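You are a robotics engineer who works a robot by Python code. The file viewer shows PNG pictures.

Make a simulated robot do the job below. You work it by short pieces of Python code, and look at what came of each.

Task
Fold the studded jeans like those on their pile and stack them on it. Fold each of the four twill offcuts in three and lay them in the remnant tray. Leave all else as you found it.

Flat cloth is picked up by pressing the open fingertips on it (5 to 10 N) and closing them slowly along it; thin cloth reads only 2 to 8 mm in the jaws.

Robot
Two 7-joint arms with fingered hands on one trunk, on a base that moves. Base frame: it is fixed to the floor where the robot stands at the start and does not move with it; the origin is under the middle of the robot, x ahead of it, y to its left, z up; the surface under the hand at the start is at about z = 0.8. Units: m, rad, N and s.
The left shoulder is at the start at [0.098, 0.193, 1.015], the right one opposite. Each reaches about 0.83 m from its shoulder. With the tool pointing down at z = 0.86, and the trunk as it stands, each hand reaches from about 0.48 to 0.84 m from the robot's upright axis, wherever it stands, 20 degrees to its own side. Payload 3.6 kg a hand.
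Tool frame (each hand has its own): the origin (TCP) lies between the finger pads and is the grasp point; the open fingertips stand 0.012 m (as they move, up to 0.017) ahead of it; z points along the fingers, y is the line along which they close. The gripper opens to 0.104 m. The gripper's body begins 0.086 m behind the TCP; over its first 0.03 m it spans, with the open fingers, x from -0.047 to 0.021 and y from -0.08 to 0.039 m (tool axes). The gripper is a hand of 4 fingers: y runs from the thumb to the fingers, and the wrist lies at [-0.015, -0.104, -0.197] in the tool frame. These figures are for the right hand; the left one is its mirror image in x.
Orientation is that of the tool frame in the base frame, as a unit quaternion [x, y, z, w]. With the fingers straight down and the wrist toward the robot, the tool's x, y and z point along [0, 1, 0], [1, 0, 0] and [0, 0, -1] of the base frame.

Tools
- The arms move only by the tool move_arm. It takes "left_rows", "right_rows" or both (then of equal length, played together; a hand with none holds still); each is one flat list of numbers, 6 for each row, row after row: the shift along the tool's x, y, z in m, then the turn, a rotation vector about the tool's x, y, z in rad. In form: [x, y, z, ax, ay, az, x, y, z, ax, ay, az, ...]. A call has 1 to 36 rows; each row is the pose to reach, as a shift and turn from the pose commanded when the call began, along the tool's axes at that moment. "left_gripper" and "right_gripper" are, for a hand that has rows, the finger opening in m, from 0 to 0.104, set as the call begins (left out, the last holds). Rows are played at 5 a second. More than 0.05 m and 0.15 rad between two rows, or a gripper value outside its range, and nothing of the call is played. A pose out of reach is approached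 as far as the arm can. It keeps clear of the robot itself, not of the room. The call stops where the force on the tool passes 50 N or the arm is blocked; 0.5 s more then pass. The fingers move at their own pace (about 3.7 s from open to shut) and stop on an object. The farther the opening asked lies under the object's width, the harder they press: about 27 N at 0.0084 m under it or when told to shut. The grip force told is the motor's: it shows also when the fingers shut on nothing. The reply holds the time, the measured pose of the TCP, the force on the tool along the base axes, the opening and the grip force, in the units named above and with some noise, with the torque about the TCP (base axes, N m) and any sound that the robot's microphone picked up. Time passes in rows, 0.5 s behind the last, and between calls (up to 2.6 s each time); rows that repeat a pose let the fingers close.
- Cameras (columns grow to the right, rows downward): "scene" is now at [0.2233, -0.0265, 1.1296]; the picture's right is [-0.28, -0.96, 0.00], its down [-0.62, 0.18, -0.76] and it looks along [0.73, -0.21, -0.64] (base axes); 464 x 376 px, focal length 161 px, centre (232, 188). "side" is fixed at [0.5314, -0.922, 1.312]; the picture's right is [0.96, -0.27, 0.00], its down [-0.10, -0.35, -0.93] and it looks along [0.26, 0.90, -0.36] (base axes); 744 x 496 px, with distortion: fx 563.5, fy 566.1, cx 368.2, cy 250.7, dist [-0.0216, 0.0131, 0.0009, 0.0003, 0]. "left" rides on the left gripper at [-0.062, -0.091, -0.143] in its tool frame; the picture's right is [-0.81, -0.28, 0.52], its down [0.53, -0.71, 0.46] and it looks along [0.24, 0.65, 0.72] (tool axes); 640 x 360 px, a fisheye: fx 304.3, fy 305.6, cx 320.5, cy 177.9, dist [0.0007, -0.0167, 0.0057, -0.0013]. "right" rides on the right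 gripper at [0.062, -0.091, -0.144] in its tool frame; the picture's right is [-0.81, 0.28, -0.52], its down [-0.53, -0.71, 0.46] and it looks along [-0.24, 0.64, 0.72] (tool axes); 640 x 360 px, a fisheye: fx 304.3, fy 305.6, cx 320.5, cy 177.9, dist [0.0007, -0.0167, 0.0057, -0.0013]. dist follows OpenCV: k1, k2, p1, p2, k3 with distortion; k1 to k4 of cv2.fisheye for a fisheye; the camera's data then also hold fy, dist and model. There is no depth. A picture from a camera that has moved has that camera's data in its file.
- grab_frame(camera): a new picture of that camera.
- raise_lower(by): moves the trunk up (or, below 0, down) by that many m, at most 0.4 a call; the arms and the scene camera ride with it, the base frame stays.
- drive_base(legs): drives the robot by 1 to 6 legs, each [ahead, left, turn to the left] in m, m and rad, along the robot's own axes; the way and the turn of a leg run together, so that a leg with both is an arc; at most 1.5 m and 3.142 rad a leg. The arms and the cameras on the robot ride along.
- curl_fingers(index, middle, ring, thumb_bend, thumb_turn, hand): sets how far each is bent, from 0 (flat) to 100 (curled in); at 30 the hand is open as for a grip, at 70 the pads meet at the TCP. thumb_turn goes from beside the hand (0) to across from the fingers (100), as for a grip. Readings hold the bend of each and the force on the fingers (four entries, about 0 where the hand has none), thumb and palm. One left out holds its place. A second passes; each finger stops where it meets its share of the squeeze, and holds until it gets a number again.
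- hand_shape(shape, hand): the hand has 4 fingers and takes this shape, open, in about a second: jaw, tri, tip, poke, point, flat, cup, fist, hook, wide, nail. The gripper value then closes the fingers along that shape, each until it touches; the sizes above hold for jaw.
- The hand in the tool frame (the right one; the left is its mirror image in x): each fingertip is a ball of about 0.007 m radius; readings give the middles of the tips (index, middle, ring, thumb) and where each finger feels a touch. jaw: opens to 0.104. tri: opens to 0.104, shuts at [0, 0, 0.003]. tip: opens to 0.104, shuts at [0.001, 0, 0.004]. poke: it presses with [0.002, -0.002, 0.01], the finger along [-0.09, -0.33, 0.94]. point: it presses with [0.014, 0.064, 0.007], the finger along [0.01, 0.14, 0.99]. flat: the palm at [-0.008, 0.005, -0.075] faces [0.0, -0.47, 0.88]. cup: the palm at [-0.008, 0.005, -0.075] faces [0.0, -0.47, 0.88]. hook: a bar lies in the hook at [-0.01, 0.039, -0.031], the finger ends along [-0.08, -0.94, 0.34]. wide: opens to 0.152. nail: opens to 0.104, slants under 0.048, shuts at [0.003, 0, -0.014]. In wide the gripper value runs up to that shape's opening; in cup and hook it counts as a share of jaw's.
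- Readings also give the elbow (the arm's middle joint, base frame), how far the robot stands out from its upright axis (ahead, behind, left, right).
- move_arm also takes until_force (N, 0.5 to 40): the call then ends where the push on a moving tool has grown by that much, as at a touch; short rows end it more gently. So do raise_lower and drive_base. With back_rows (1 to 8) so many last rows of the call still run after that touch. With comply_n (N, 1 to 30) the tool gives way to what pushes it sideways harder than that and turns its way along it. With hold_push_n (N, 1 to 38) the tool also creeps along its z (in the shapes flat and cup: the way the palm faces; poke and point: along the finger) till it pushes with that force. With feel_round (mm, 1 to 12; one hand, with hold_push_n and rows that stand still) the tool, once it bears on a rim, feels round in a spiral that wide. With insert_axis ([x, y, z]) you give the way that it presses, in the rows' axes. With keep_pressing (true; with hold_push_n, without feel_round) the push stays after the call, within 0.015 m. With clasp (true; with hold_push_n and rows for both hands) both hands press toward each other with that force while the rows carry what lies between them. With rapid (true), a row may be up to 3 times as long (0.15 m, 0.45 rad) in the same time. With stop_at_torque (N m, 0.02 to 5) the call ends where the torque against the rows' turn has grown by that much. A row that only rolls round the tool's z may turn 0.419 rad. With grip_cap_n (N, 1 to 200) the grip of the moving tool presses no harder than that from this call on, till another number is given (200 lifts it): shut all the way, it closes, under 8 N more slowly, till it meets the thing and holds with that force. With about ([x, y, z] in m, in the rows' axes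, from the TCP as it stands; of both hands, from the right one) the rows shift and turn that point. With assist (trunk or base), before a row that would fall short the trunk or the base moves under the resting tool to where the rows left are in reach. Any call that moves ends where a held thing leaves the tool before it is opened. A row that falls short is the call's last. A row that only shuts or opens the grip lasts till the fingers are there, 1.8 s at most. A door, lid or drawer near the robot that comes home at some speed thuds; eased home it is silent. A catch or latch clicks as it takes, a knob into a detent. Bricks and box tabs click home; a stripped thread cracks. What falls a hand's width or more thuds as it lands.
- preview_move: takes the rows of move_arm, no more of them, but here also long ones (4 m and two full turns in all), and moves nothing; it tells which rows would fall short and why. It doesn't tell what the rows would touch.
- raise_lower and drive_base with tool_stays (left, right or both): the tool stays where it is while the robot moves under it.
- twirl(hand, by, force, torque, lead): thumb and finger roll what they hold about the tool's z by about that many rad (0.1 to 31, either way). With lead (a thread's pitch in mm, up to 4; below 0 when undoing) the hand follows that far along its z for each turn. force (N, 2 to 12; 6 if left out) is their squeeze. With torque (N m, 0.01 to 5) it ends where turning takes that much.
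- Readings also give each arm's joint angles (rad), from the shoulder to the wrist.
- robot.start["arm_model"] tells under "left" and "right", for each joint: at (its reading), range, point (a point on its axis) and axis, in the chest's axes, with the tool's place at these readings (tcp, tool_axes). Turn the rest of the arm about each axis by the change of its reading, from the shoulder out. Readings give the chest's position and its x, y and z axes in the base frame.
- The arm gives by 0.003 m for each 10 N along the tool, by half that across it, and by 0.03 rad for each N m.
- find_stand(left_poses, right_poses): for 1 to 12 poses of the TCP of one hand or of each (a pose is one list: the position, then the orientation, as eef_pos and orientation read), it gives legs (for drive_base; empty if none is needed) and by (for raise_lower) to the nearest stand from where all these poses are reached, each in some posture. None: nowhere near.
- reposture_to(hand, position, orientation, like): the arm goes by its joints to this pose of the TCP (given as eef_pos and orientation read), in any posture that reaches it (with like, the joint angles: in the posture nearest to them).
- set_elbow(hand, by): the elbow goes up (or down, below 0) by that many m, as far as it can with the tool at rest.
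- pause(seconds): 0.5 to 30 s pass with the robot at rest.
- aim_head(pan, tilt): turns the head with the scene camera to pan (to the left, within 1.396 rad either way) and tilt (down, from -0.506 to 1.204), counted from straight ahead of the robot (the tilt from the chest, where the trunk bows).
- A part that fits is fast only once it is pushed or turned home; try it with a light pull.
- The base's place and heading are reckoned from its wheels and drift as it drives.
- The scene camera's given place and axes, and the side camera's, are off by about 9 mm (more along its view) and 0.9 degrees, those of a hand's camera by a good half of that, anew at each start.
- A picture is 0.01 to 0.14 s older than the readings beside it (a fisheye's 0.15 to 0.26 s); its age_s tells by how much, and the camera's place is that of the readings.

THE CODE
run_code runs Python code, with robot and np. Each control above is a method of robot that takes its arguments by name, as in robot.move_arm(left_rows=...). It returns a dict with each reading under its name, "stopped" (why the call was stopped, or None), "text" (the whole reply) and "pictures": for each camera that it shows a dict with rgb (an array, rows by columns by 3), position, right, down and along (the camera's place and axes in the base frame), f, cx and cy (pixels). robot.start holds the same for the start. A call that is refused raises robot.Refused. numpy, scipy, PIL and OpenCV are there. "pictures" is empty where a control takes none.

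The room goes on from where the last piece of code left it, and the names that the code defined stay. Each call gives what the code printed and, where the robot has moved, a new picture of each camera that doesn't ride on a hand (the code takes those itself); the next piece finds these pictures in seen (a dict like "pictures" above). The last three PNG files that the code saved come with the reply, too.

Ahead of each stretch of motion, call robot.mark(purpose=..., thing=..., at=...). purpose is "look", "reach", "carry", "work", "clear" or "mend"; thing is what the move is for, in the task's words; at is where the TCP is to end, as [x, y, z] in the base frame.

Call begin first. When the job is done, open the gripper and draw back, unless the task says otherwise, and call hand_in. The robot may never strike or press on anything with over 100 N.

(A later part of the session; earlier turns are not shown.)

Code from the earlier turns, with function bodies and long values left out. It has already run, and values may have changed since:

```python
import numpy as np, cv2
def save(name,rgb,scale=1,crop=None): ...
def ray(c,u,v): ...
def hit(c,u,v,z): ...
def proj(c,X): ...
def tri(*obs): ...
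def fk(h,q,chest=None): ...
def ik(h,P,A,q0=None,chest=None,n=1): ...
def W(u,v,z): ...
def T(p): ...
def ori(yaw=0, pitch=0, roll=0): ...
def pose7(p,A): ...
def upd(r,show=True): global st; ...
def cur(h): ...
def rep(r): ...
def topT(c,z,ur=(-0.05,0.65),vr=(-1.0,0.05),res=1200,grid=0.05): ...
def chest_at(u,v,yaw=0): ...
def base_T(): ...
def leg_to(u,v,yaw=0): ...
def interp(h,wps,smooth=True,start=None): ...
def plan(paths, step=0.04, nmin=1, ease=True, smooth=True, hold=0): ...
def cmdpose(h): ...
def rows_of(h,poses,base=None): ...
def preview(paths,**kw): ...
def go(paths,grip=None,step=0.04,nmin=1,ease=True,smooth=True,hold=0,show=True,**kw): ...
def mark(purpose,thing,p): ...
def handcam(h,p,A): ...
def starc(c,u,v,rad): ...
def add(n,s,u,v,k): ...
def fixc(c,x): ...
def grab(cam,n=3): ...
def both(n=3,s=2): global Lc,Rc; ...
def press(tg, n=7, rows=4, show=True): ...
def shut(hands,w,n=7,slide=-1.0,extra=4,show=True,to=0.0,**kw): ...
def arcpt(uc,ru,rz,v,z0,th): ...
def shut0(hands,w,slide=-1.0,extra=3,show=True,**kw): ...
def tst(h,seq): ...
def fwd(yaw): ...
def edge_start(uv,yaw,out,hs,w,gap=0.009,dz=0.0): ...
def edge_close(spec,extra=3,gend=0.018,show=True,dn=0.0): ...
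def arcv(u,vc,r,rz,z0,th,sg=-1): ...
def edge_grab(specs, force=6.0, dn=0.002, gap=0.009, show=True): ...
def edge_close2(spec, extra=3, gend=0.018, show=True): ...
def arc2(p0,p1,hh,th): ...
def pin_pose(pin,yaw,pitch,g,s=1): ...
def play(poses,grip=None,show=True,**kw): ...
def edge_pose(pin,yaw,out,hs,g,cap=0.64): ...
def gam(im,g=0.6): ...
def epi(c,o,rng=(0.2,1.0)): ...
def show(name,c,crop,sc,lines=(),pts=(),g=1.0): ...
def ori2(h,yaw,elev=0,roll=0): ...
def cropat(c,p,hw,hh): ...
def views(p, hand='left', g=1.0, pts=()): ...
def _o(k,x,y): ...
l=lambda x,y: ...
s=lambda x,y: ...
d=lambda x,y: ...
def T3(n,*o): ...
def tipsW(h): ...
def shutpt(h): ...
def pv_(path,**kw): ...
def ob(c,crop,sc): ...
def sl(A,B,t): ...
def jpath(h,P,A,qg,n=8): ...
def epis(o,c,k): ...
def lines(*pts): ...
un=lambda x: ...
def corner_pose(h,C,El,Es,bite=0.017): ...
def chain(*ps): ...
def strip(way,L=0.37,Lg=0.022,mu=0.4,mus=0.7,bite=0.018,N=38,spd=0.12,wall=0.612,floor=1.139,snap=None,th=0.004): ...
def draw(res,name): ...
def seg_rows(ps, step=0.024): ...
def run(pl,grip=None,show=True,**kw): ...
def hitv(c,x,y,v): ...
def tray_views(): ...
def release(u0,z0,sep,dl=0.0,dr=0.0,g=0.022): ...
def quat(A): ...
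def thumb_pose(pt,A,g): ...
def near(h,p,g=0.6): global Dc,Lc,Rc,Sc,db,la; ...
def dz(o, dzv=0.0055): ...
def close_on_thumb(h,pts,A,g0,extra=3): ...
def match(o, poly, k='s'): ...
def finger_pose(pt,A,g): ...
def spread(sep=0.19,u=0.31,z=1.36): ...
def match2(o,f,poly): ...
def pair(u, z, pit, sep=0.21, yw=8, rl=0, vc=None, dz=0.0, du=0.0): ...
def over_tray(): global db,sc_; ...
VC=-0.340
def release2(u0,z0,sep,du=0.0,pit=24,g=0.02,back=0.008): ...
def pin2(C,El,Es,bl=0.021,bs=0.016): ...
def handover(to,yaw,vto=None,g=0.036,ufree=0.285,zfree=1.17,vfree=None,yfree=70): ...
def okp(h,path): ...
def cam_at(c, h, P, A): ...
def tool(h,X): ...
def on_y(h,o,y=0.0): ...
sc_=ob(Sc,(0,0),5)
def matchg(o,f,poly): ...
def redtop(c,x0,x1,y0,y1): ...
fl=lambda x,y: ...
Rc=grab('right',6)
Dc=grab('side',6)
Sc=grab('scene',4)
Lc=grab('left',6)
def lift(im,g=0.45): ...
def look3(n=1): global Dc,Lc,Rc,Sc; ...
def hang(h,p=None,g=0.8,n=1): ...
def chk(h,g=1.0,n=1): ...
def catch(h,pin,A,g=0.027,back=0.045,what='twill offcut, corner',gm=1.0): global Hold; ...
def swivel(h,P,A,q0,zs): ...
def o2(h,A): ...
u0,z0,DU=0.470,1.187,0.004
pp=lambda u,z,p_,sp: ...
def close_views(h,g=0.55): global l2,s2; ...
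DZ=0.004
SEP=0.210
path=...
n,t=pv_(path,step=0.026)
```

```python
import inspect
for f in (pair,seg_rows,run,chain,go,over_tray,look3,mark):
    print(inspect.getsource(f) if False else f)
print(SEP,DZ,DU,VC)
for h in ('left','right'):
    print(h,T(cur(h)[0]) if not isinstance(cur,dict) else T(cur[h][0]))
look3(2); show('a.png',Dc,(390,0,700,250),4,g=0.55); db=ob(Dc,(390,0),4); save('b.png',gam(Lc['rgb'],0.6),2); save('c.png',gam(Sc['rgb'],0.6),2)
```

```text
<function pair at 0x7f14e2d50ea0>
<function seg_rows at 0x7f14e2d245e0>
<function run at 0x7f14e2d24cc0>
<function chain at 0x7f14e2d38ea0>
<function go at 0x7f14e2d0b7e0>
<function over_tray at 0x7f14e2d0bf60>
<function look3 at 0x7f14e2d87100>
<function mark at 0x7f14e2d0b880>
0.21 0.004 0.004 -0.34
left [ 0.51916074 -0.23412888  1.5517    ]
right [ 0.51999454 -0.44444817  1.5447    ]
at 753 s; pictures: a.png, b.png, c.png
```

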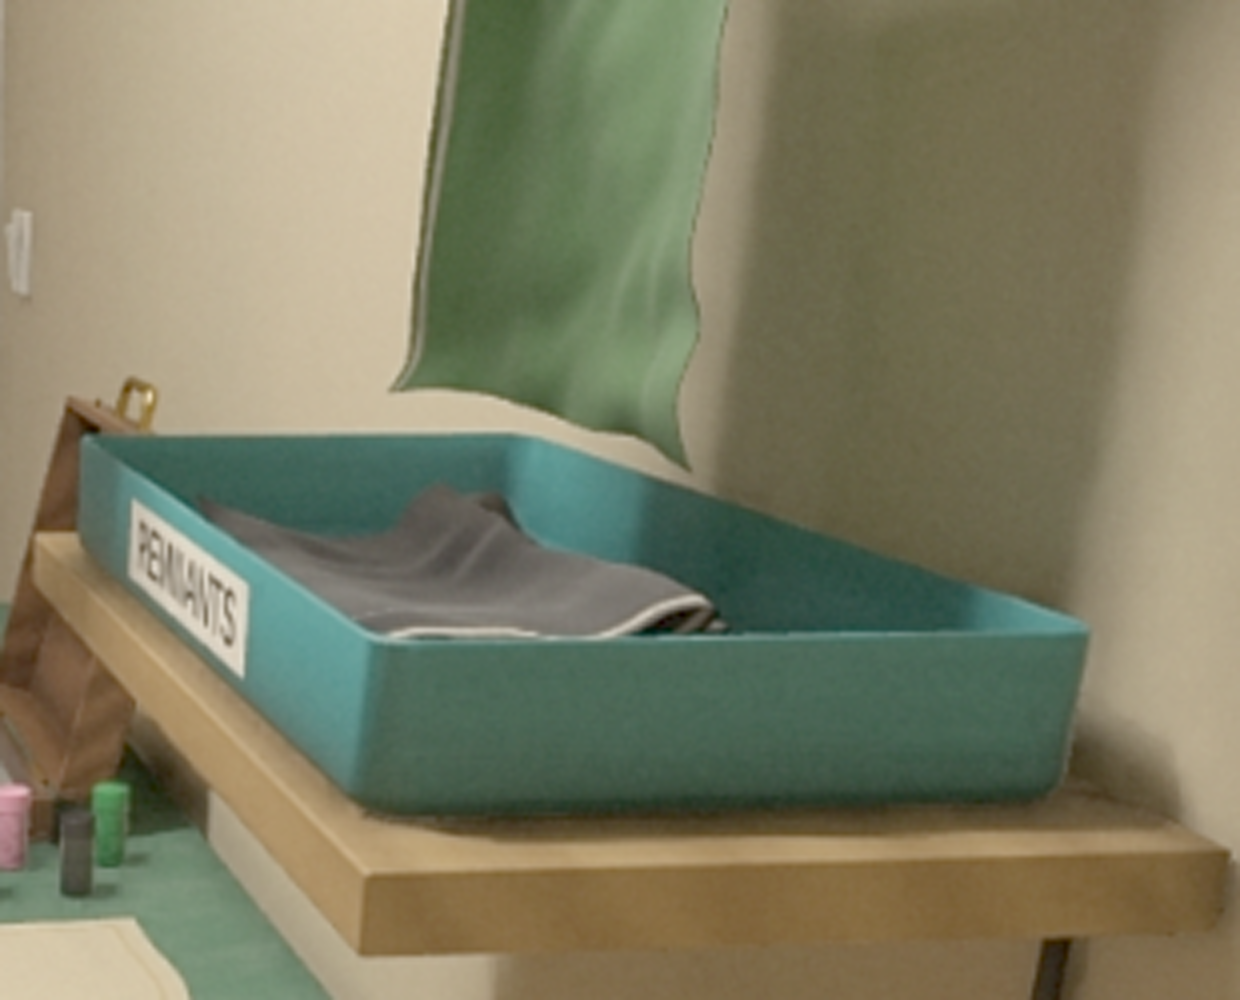

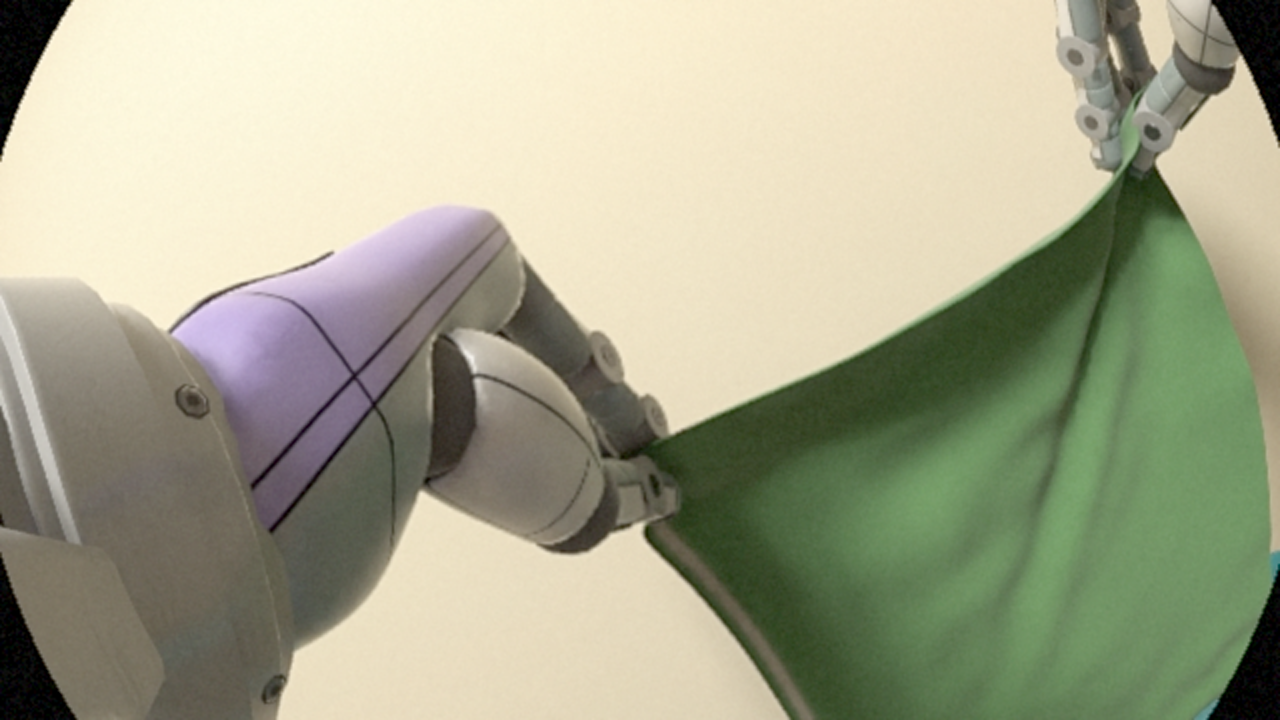

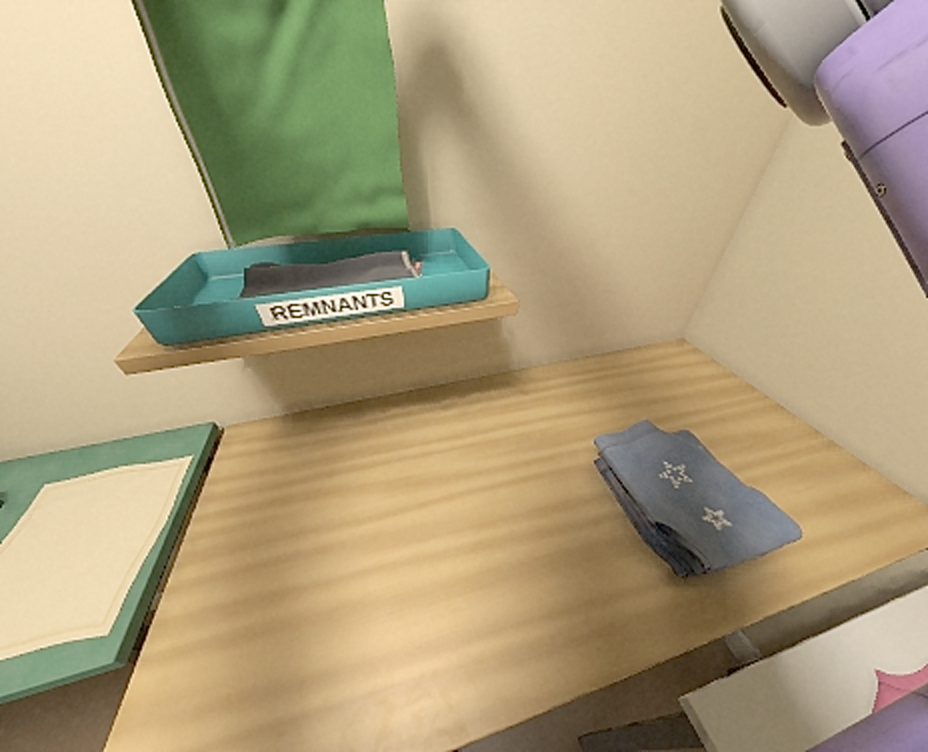

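```python
over_tray()
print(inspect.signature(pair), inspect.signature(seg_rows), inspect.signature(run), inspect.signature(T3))
T3('BL',sc_(325,622),db(392,390)); T3('BR',sc_(775,574),db(695,470))
```

```text
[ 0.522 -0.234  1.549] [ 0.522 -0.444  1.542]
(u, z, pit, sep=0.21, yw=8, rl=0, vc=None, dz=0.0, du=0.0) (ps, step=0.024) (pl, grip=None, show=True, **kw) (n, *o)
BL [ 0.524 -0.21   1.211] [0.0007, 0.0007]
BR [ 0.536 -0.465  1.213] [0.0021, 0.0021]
at 756 s; pictures: a.png, b.png, c.png
```

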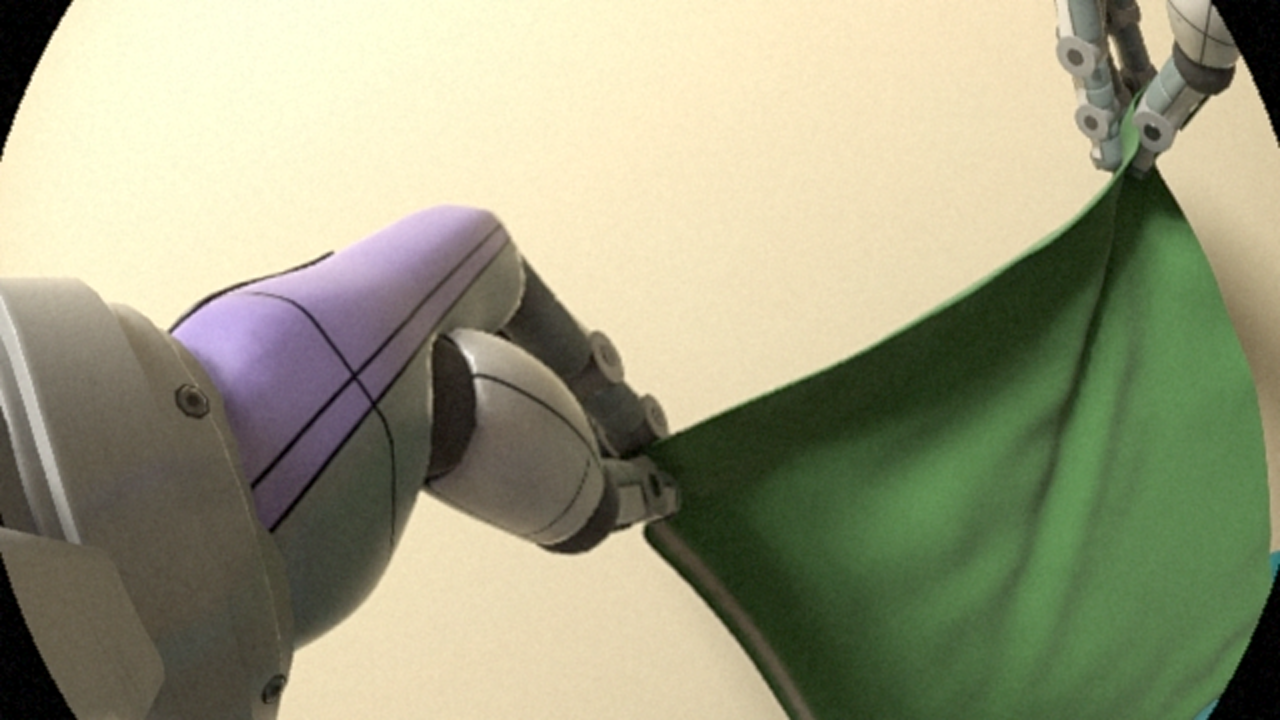

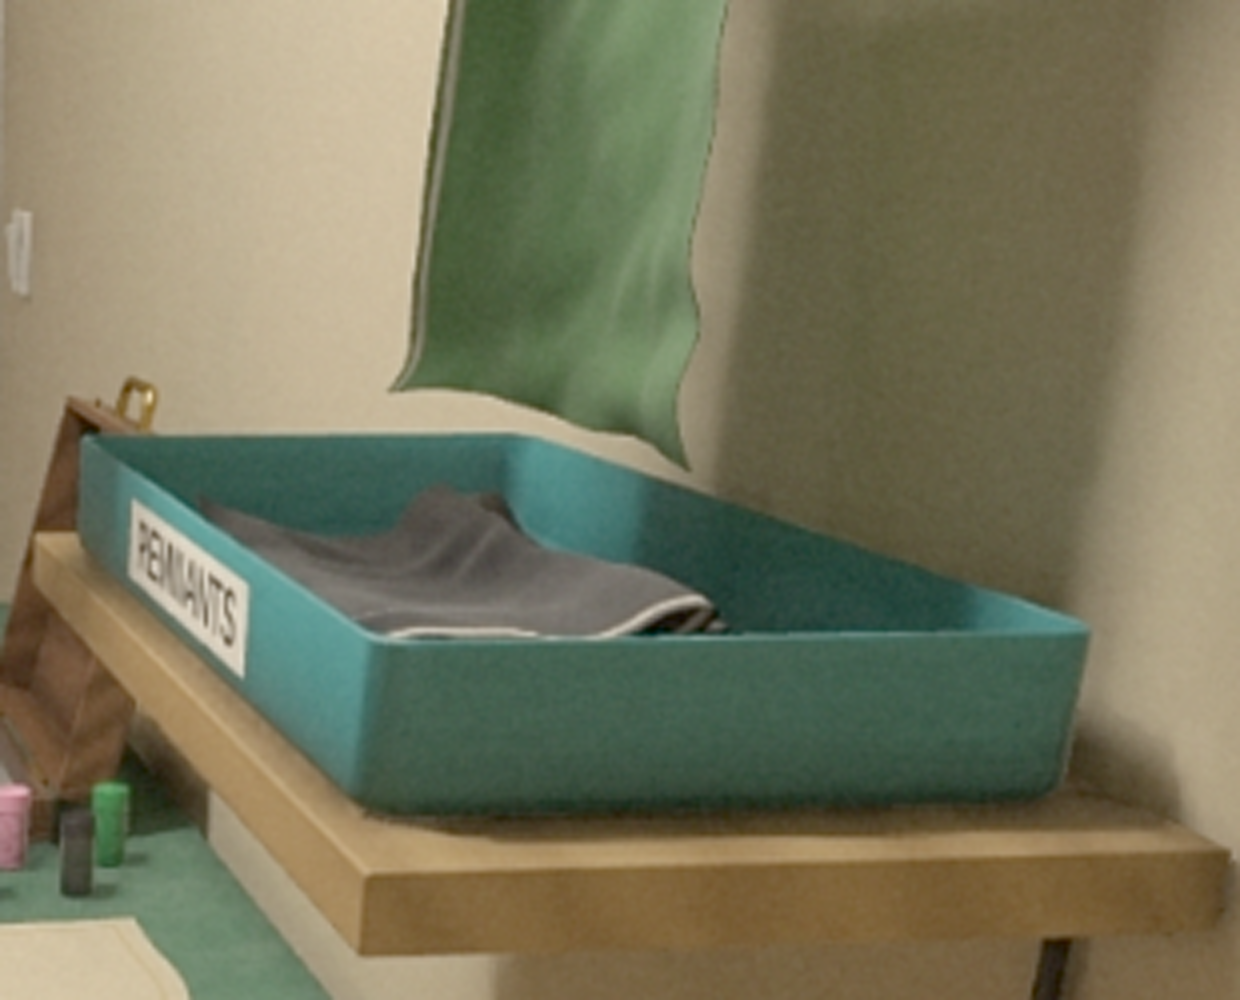

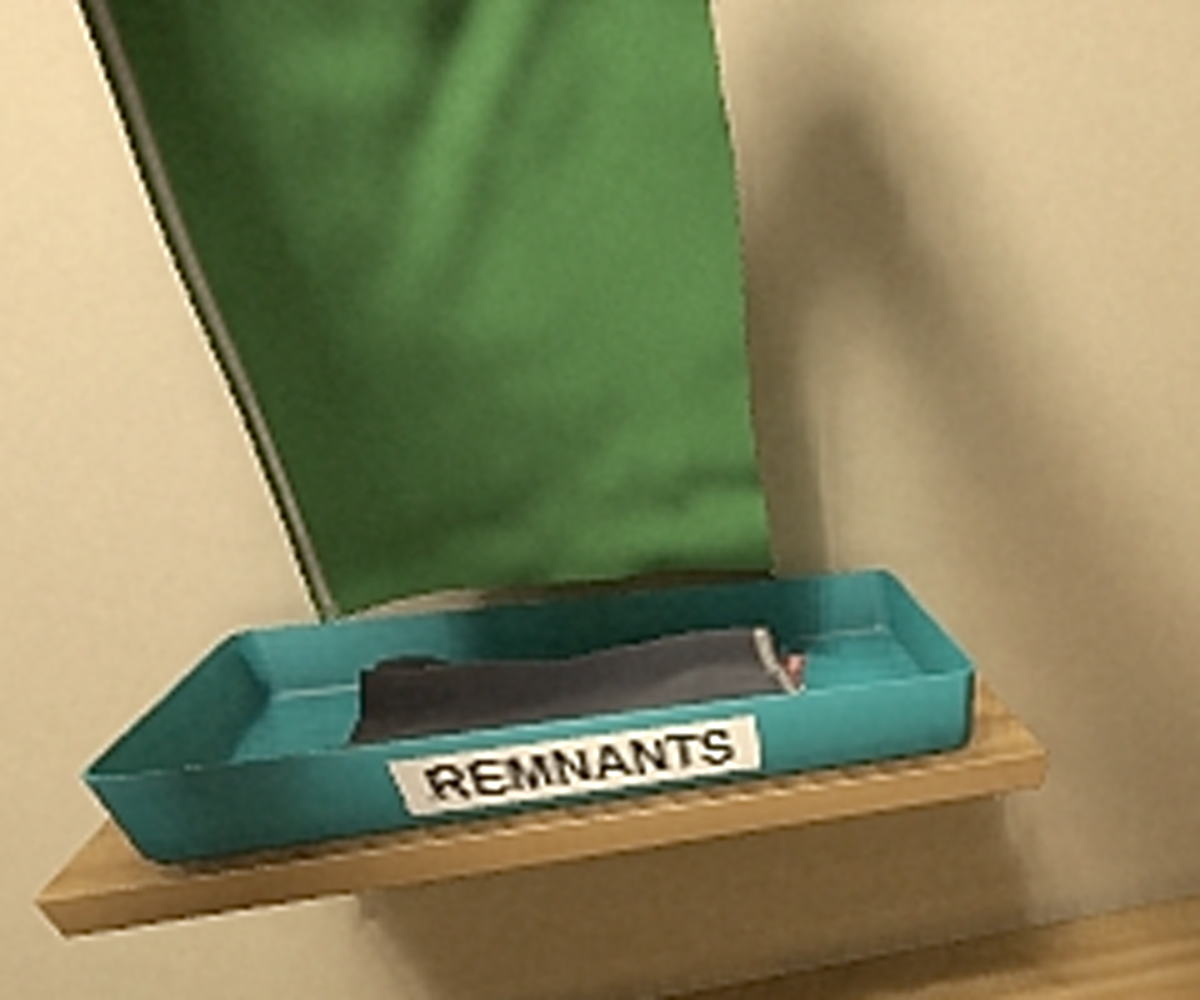

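```python
mark('work','green twill offcut: fold in three into the remnant tray',W(0.424,VC,1.41))
run(seg_rows([pair(0.529,1.514,45,SEP,dz=DZ),pair(0.508,1.499,44,SEP,dz=DZ),pair(0.484,1.474,42.5,SEP,dz=DZ)],0.018))
over_tray()
```

```text
t 758.3 stopped: None
  left uvz [ 0.482 -0.235  1.48 ] F [-1.6, 2.0, 0.3] w 0.0 g 26.6 q [2.29, 0.56, -1.08, 1.34, 0.9, -1.16, 0.64] elb [ 0.13 -0.03  1.36]
  right uvz [ 0.482 -0.445  1.473] F [0.0, 0.3, -0.1] w 0.0 g 27.1 q [2.37, 0.47, -1.25, 1.35, 0.88, -1.15, 0.82] elb [ 0.13 -0.68  1.38]
   ["left joints allow a turn about the tool's z of: [1.222, -1.571]", "right joints allow a turn about the tool's z of: [1.396, -1.222]"]
[ 0.484 -0.235  1.478] [ 0.484 -0.445  1.47 ]
at 759 s; pictures: scene, side, a.png, b.png, c.png
```

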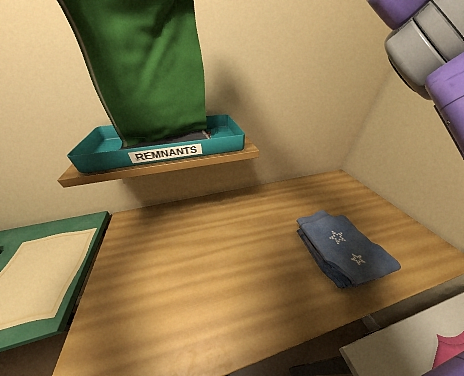

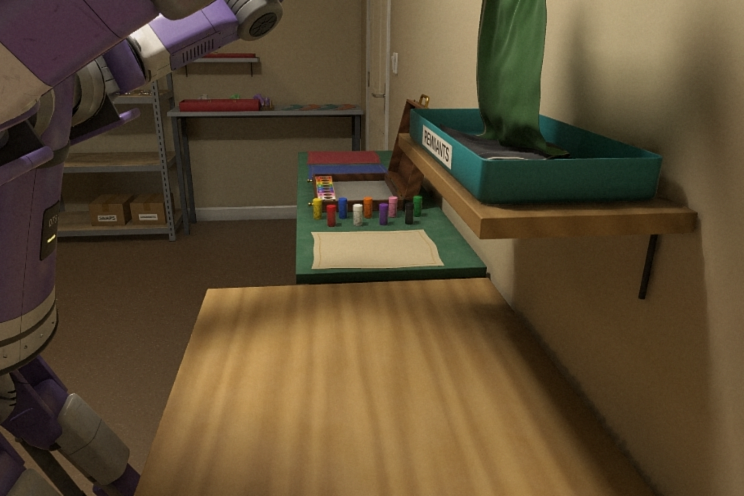

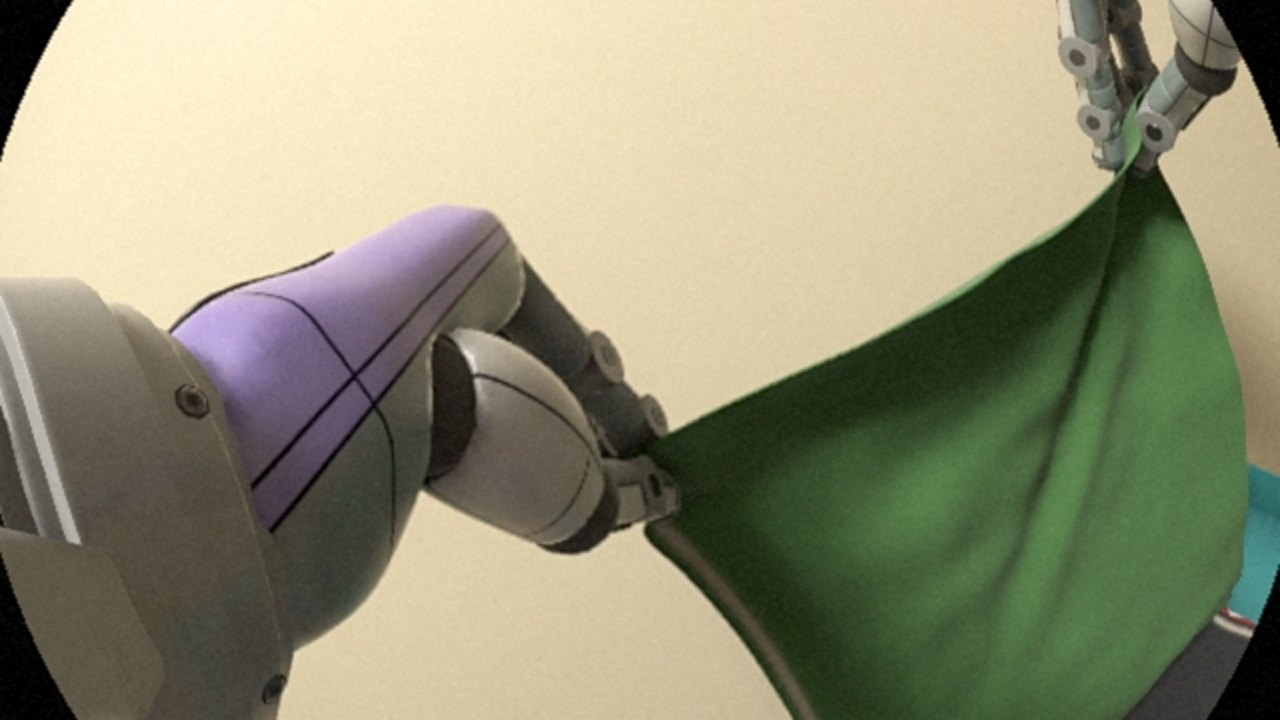

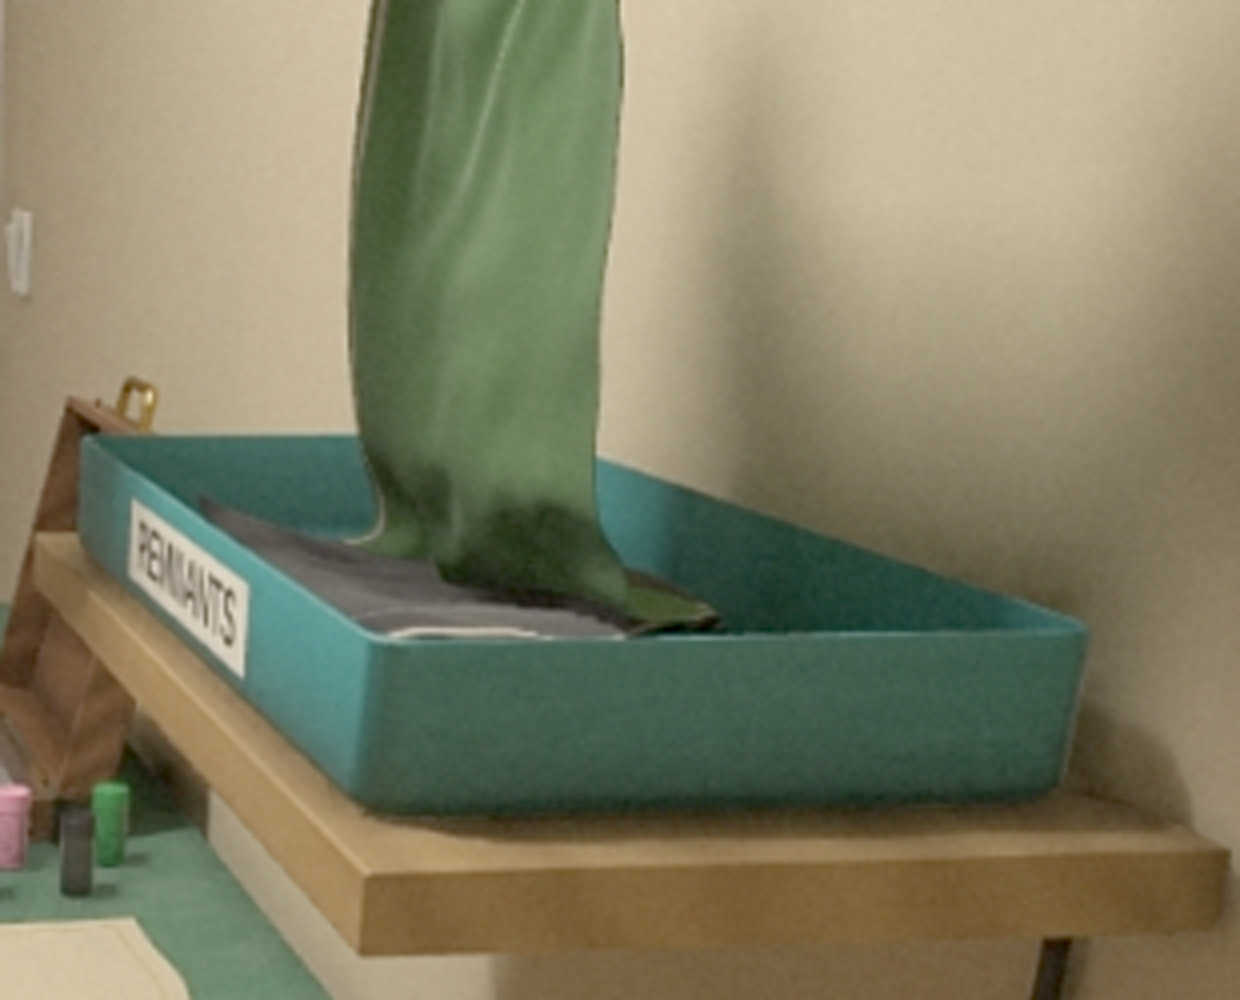

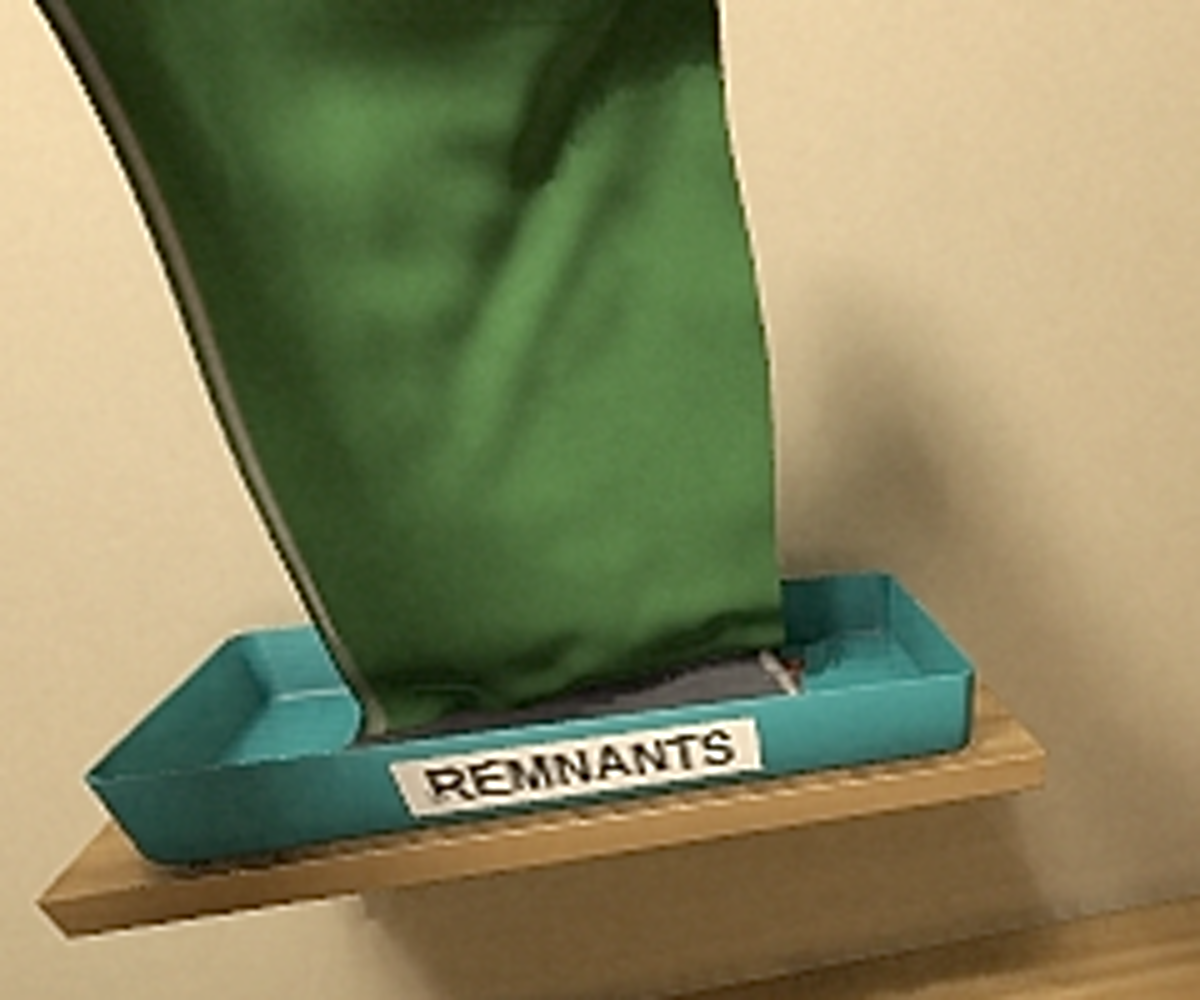

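```python
T3('Ltip',sc_(385,735),db(340,541)); T3('Rtip',sc_(783,625),db(712,608))
for nm,(x,y),v in (('crestL',(440,487),-0.215),('crestL2',(495,495),-0.23),('crestR',(695,595),-0.46),('backR',(722,622),-0.46)):
    o=db(x,y); print(nm,np.round(hitv(*o,v),3))
path=[pair(0.529,1.516,45,SEP,dz=DZ),pair(0.562,1.519,46,SEP,dz=DZ),pair(0.565,1.497,45,SEP,dz=DZ),pair(0.520,1.492,44,SEP,dz=DZ)]
print(pv_(chain(*path),step=0.04))
```

```text
Ltip [ 0.502 -0.221  1.152] [0.0008, 0.0008]
Rtip [ 0.547 -0.468  1.175] [0.0014, 0.0014]
crestL [ 1.004 -0.068  1.173]
crestL2 [ 1.019 -0.086  1.172]
crestR [ 0.963 -0.31   1.176]
backR [ 0.973 -0.311  1.167]
(5, 'every row is in reach')
at 759 s; pictures: scene, side
```

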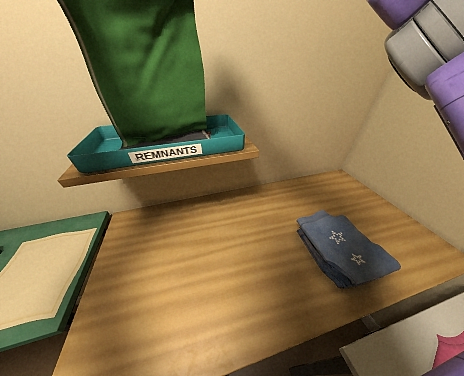

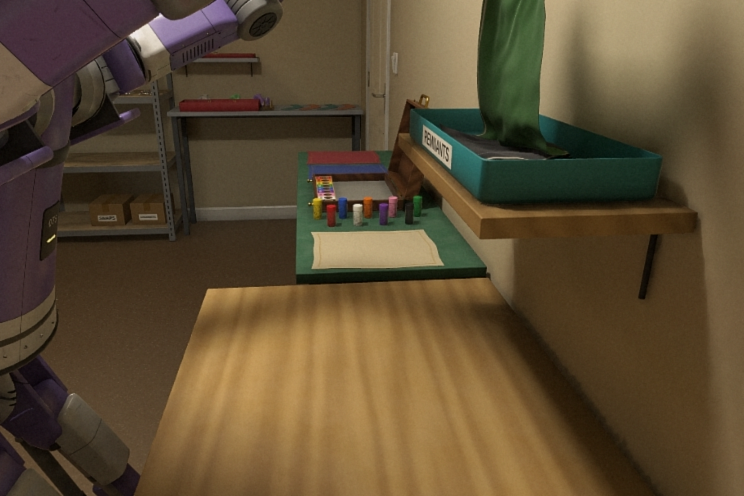

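```python
mark('mend','green twill offcut: untuck its lower left corner',W(0.53,VC,1.492))
path=[pair(0.522,1.516,45,SEP,dz=DZ),pair(0.568,1.522,46,SEP,dz=DZ),pair(0.574,1.512,46,SEP,dz=DZ),pair(0.572,1.494,45,SEP,dz=DZ),pair(0.530,1.490,44,SEP,dz=DZ)]
print(pv_(chain(*path),step=0.04))
run(seg_rows(path,0.014))
over_tray()
```

```text
(5, 'every row is in reach')
t 764.2 stopped: None
  left uvz [ 0.528 -0.235  1.497] F [-1.8, 2.1, 0.2] w 0.0 g 27.4 q [2.32, 0.43, -1.1, 1.05, 0.92, -1.03, 0.5] elb [ 0.14 -0.07  1.37]
  right uvz [ 0.527 -0.445  1.488] F [0.0, 0.5, -0.3] w 0.0 g 26.5 q [2.37, 0.35, -1.24, 1.06, 0.9, -1.02, 0.67] elb [ 0.14 -0.64  1.39]
   ["left joints allow a turn about the tool's z of: [0.698, -1.222]", "right joints allow a turn about the tool's z of: [1.047, -0.873]"]
[ 0.53  -0.235  1.494] [ 0.53  -0.445  1.485]
at 764 s; pictures: scene, side, a.png, b.png, c.png
```

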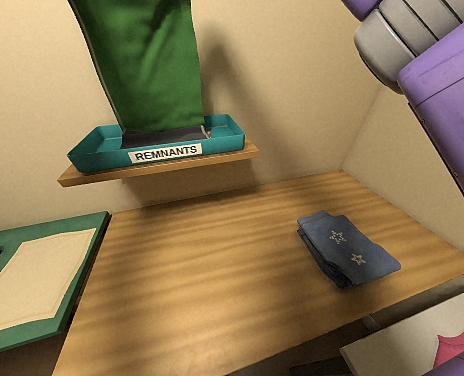

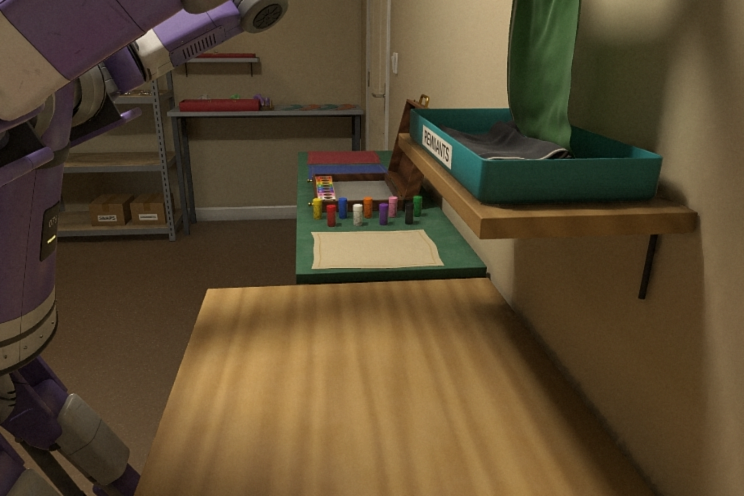

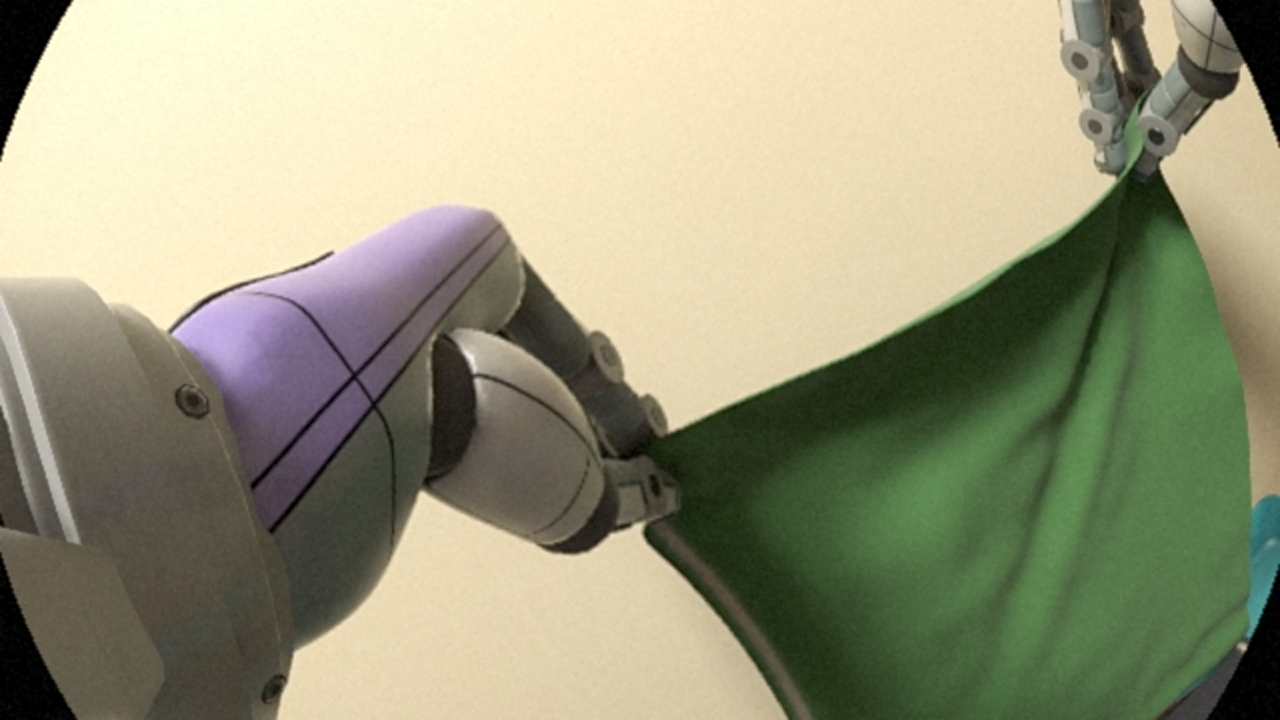

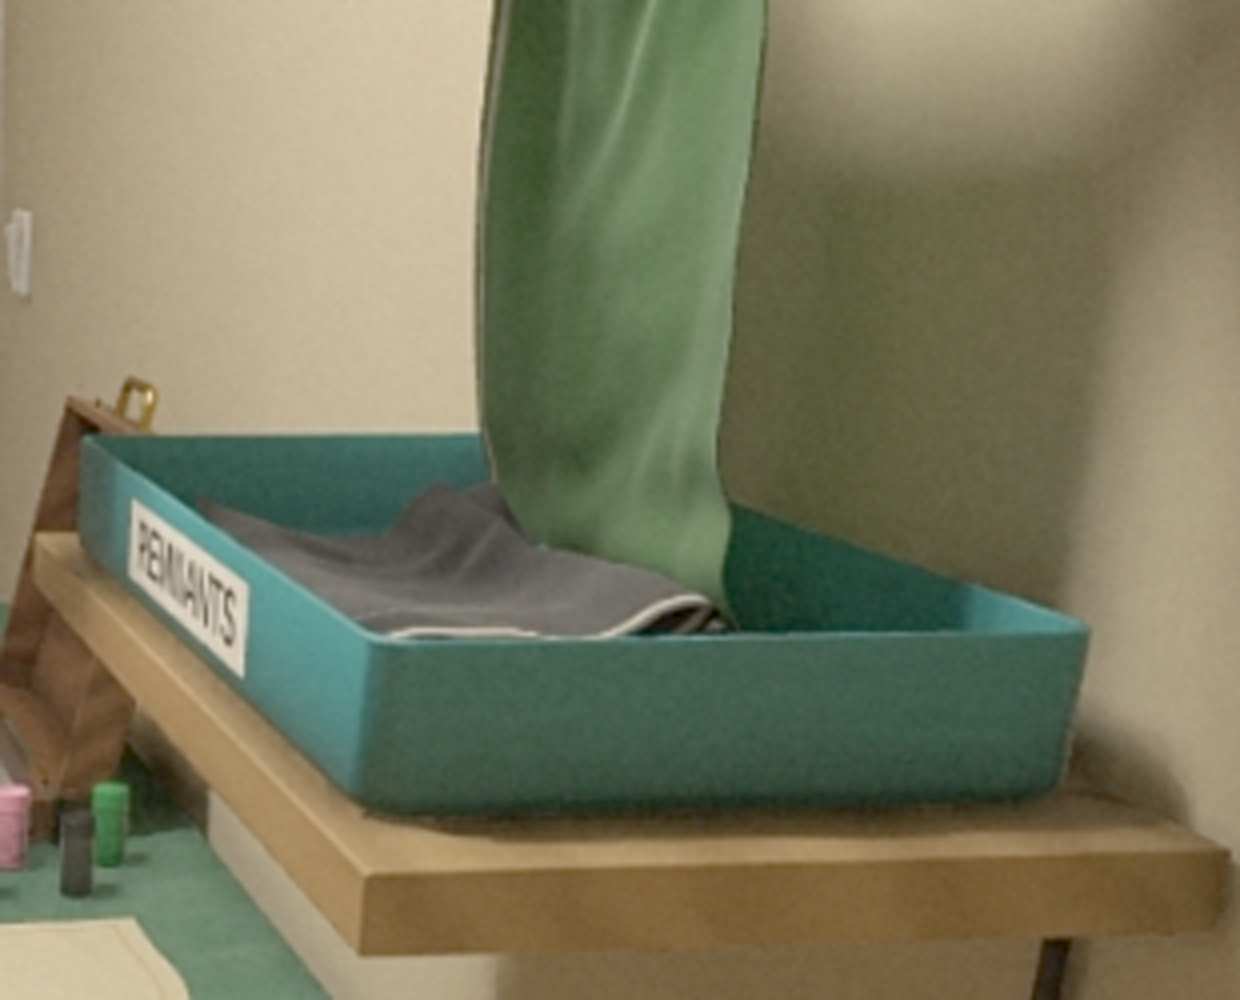

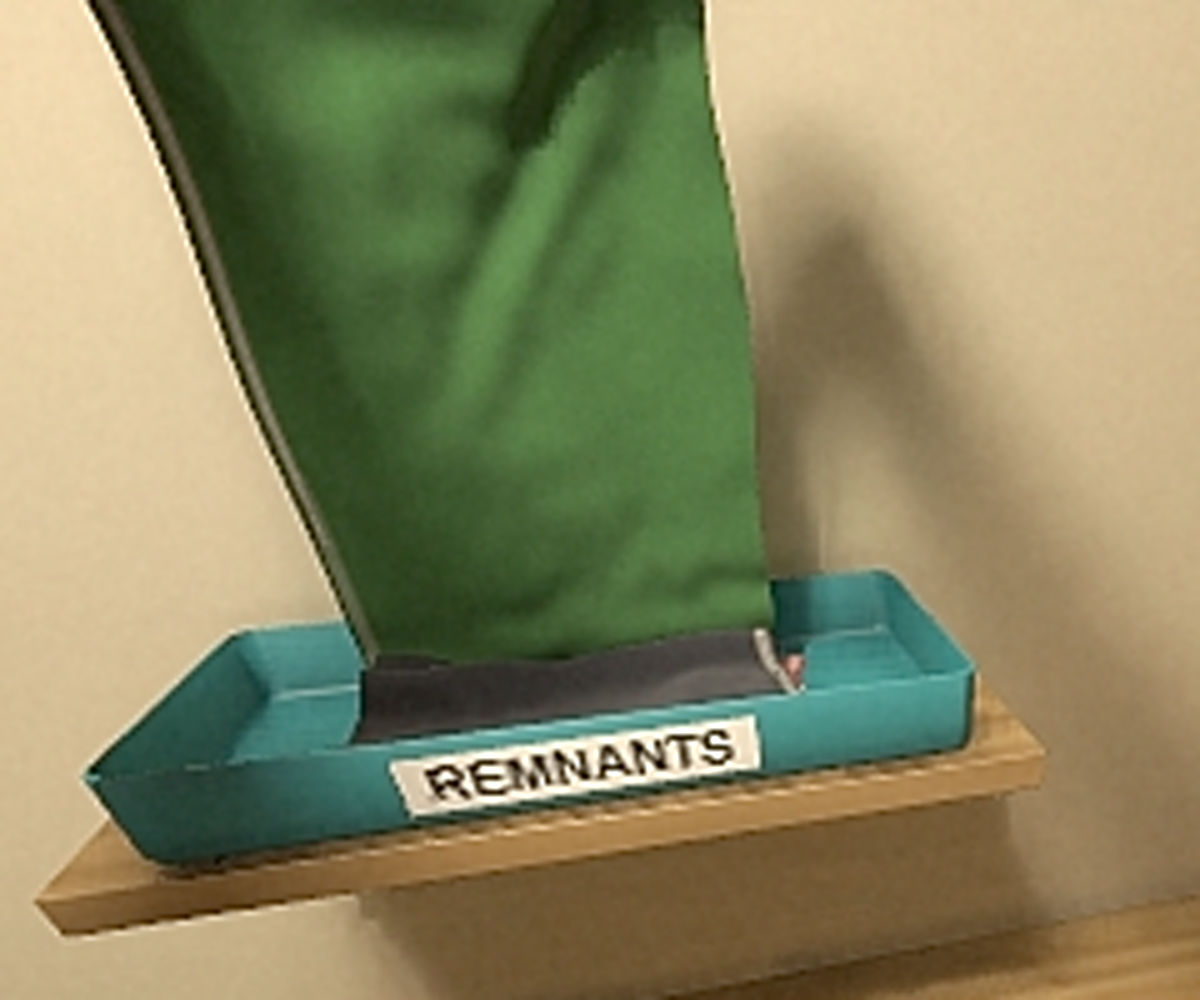

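```python
mark('work','green twill offcut: fold in three into the remnant tray',W(0.424,VC,1.41))
run(seg_rows([pair(0.482,1.488,43,SEP,dz=DZ)],0.012))
over_tray()
```

```text
t 766.1 stopped: None
  left uvz [ 0.479 -0.234  1.495] F [-1.6, 2.2, 0.3] w 0.0 g 27.5 q [2.32, 0.54, -1.07, 1.3, 0.92, -1.17, 0.6] elb [ 0.13 -0.04  1.37]
  right uvz [ 0.479 -0.445  1.487] F [0.1, 1.0, -0.4] w 0.0 g 26.8 q [2.4, 0.46, -1.25, 1.31, 0.91, -1.15, 0.78] elb [ 0.13 -0.68  1.39]
   ["left joints allow a turn about the tool's z of: [1.047, -1.396]", "right joints allow a turn about the tool's z of: [1.396, -1.222]"]
[ 0.482 -0.235  1.492] [ 0.482 -0.445  1.484]
at 766 s; pictures: scene, side, a.png, b.png, c.png
```

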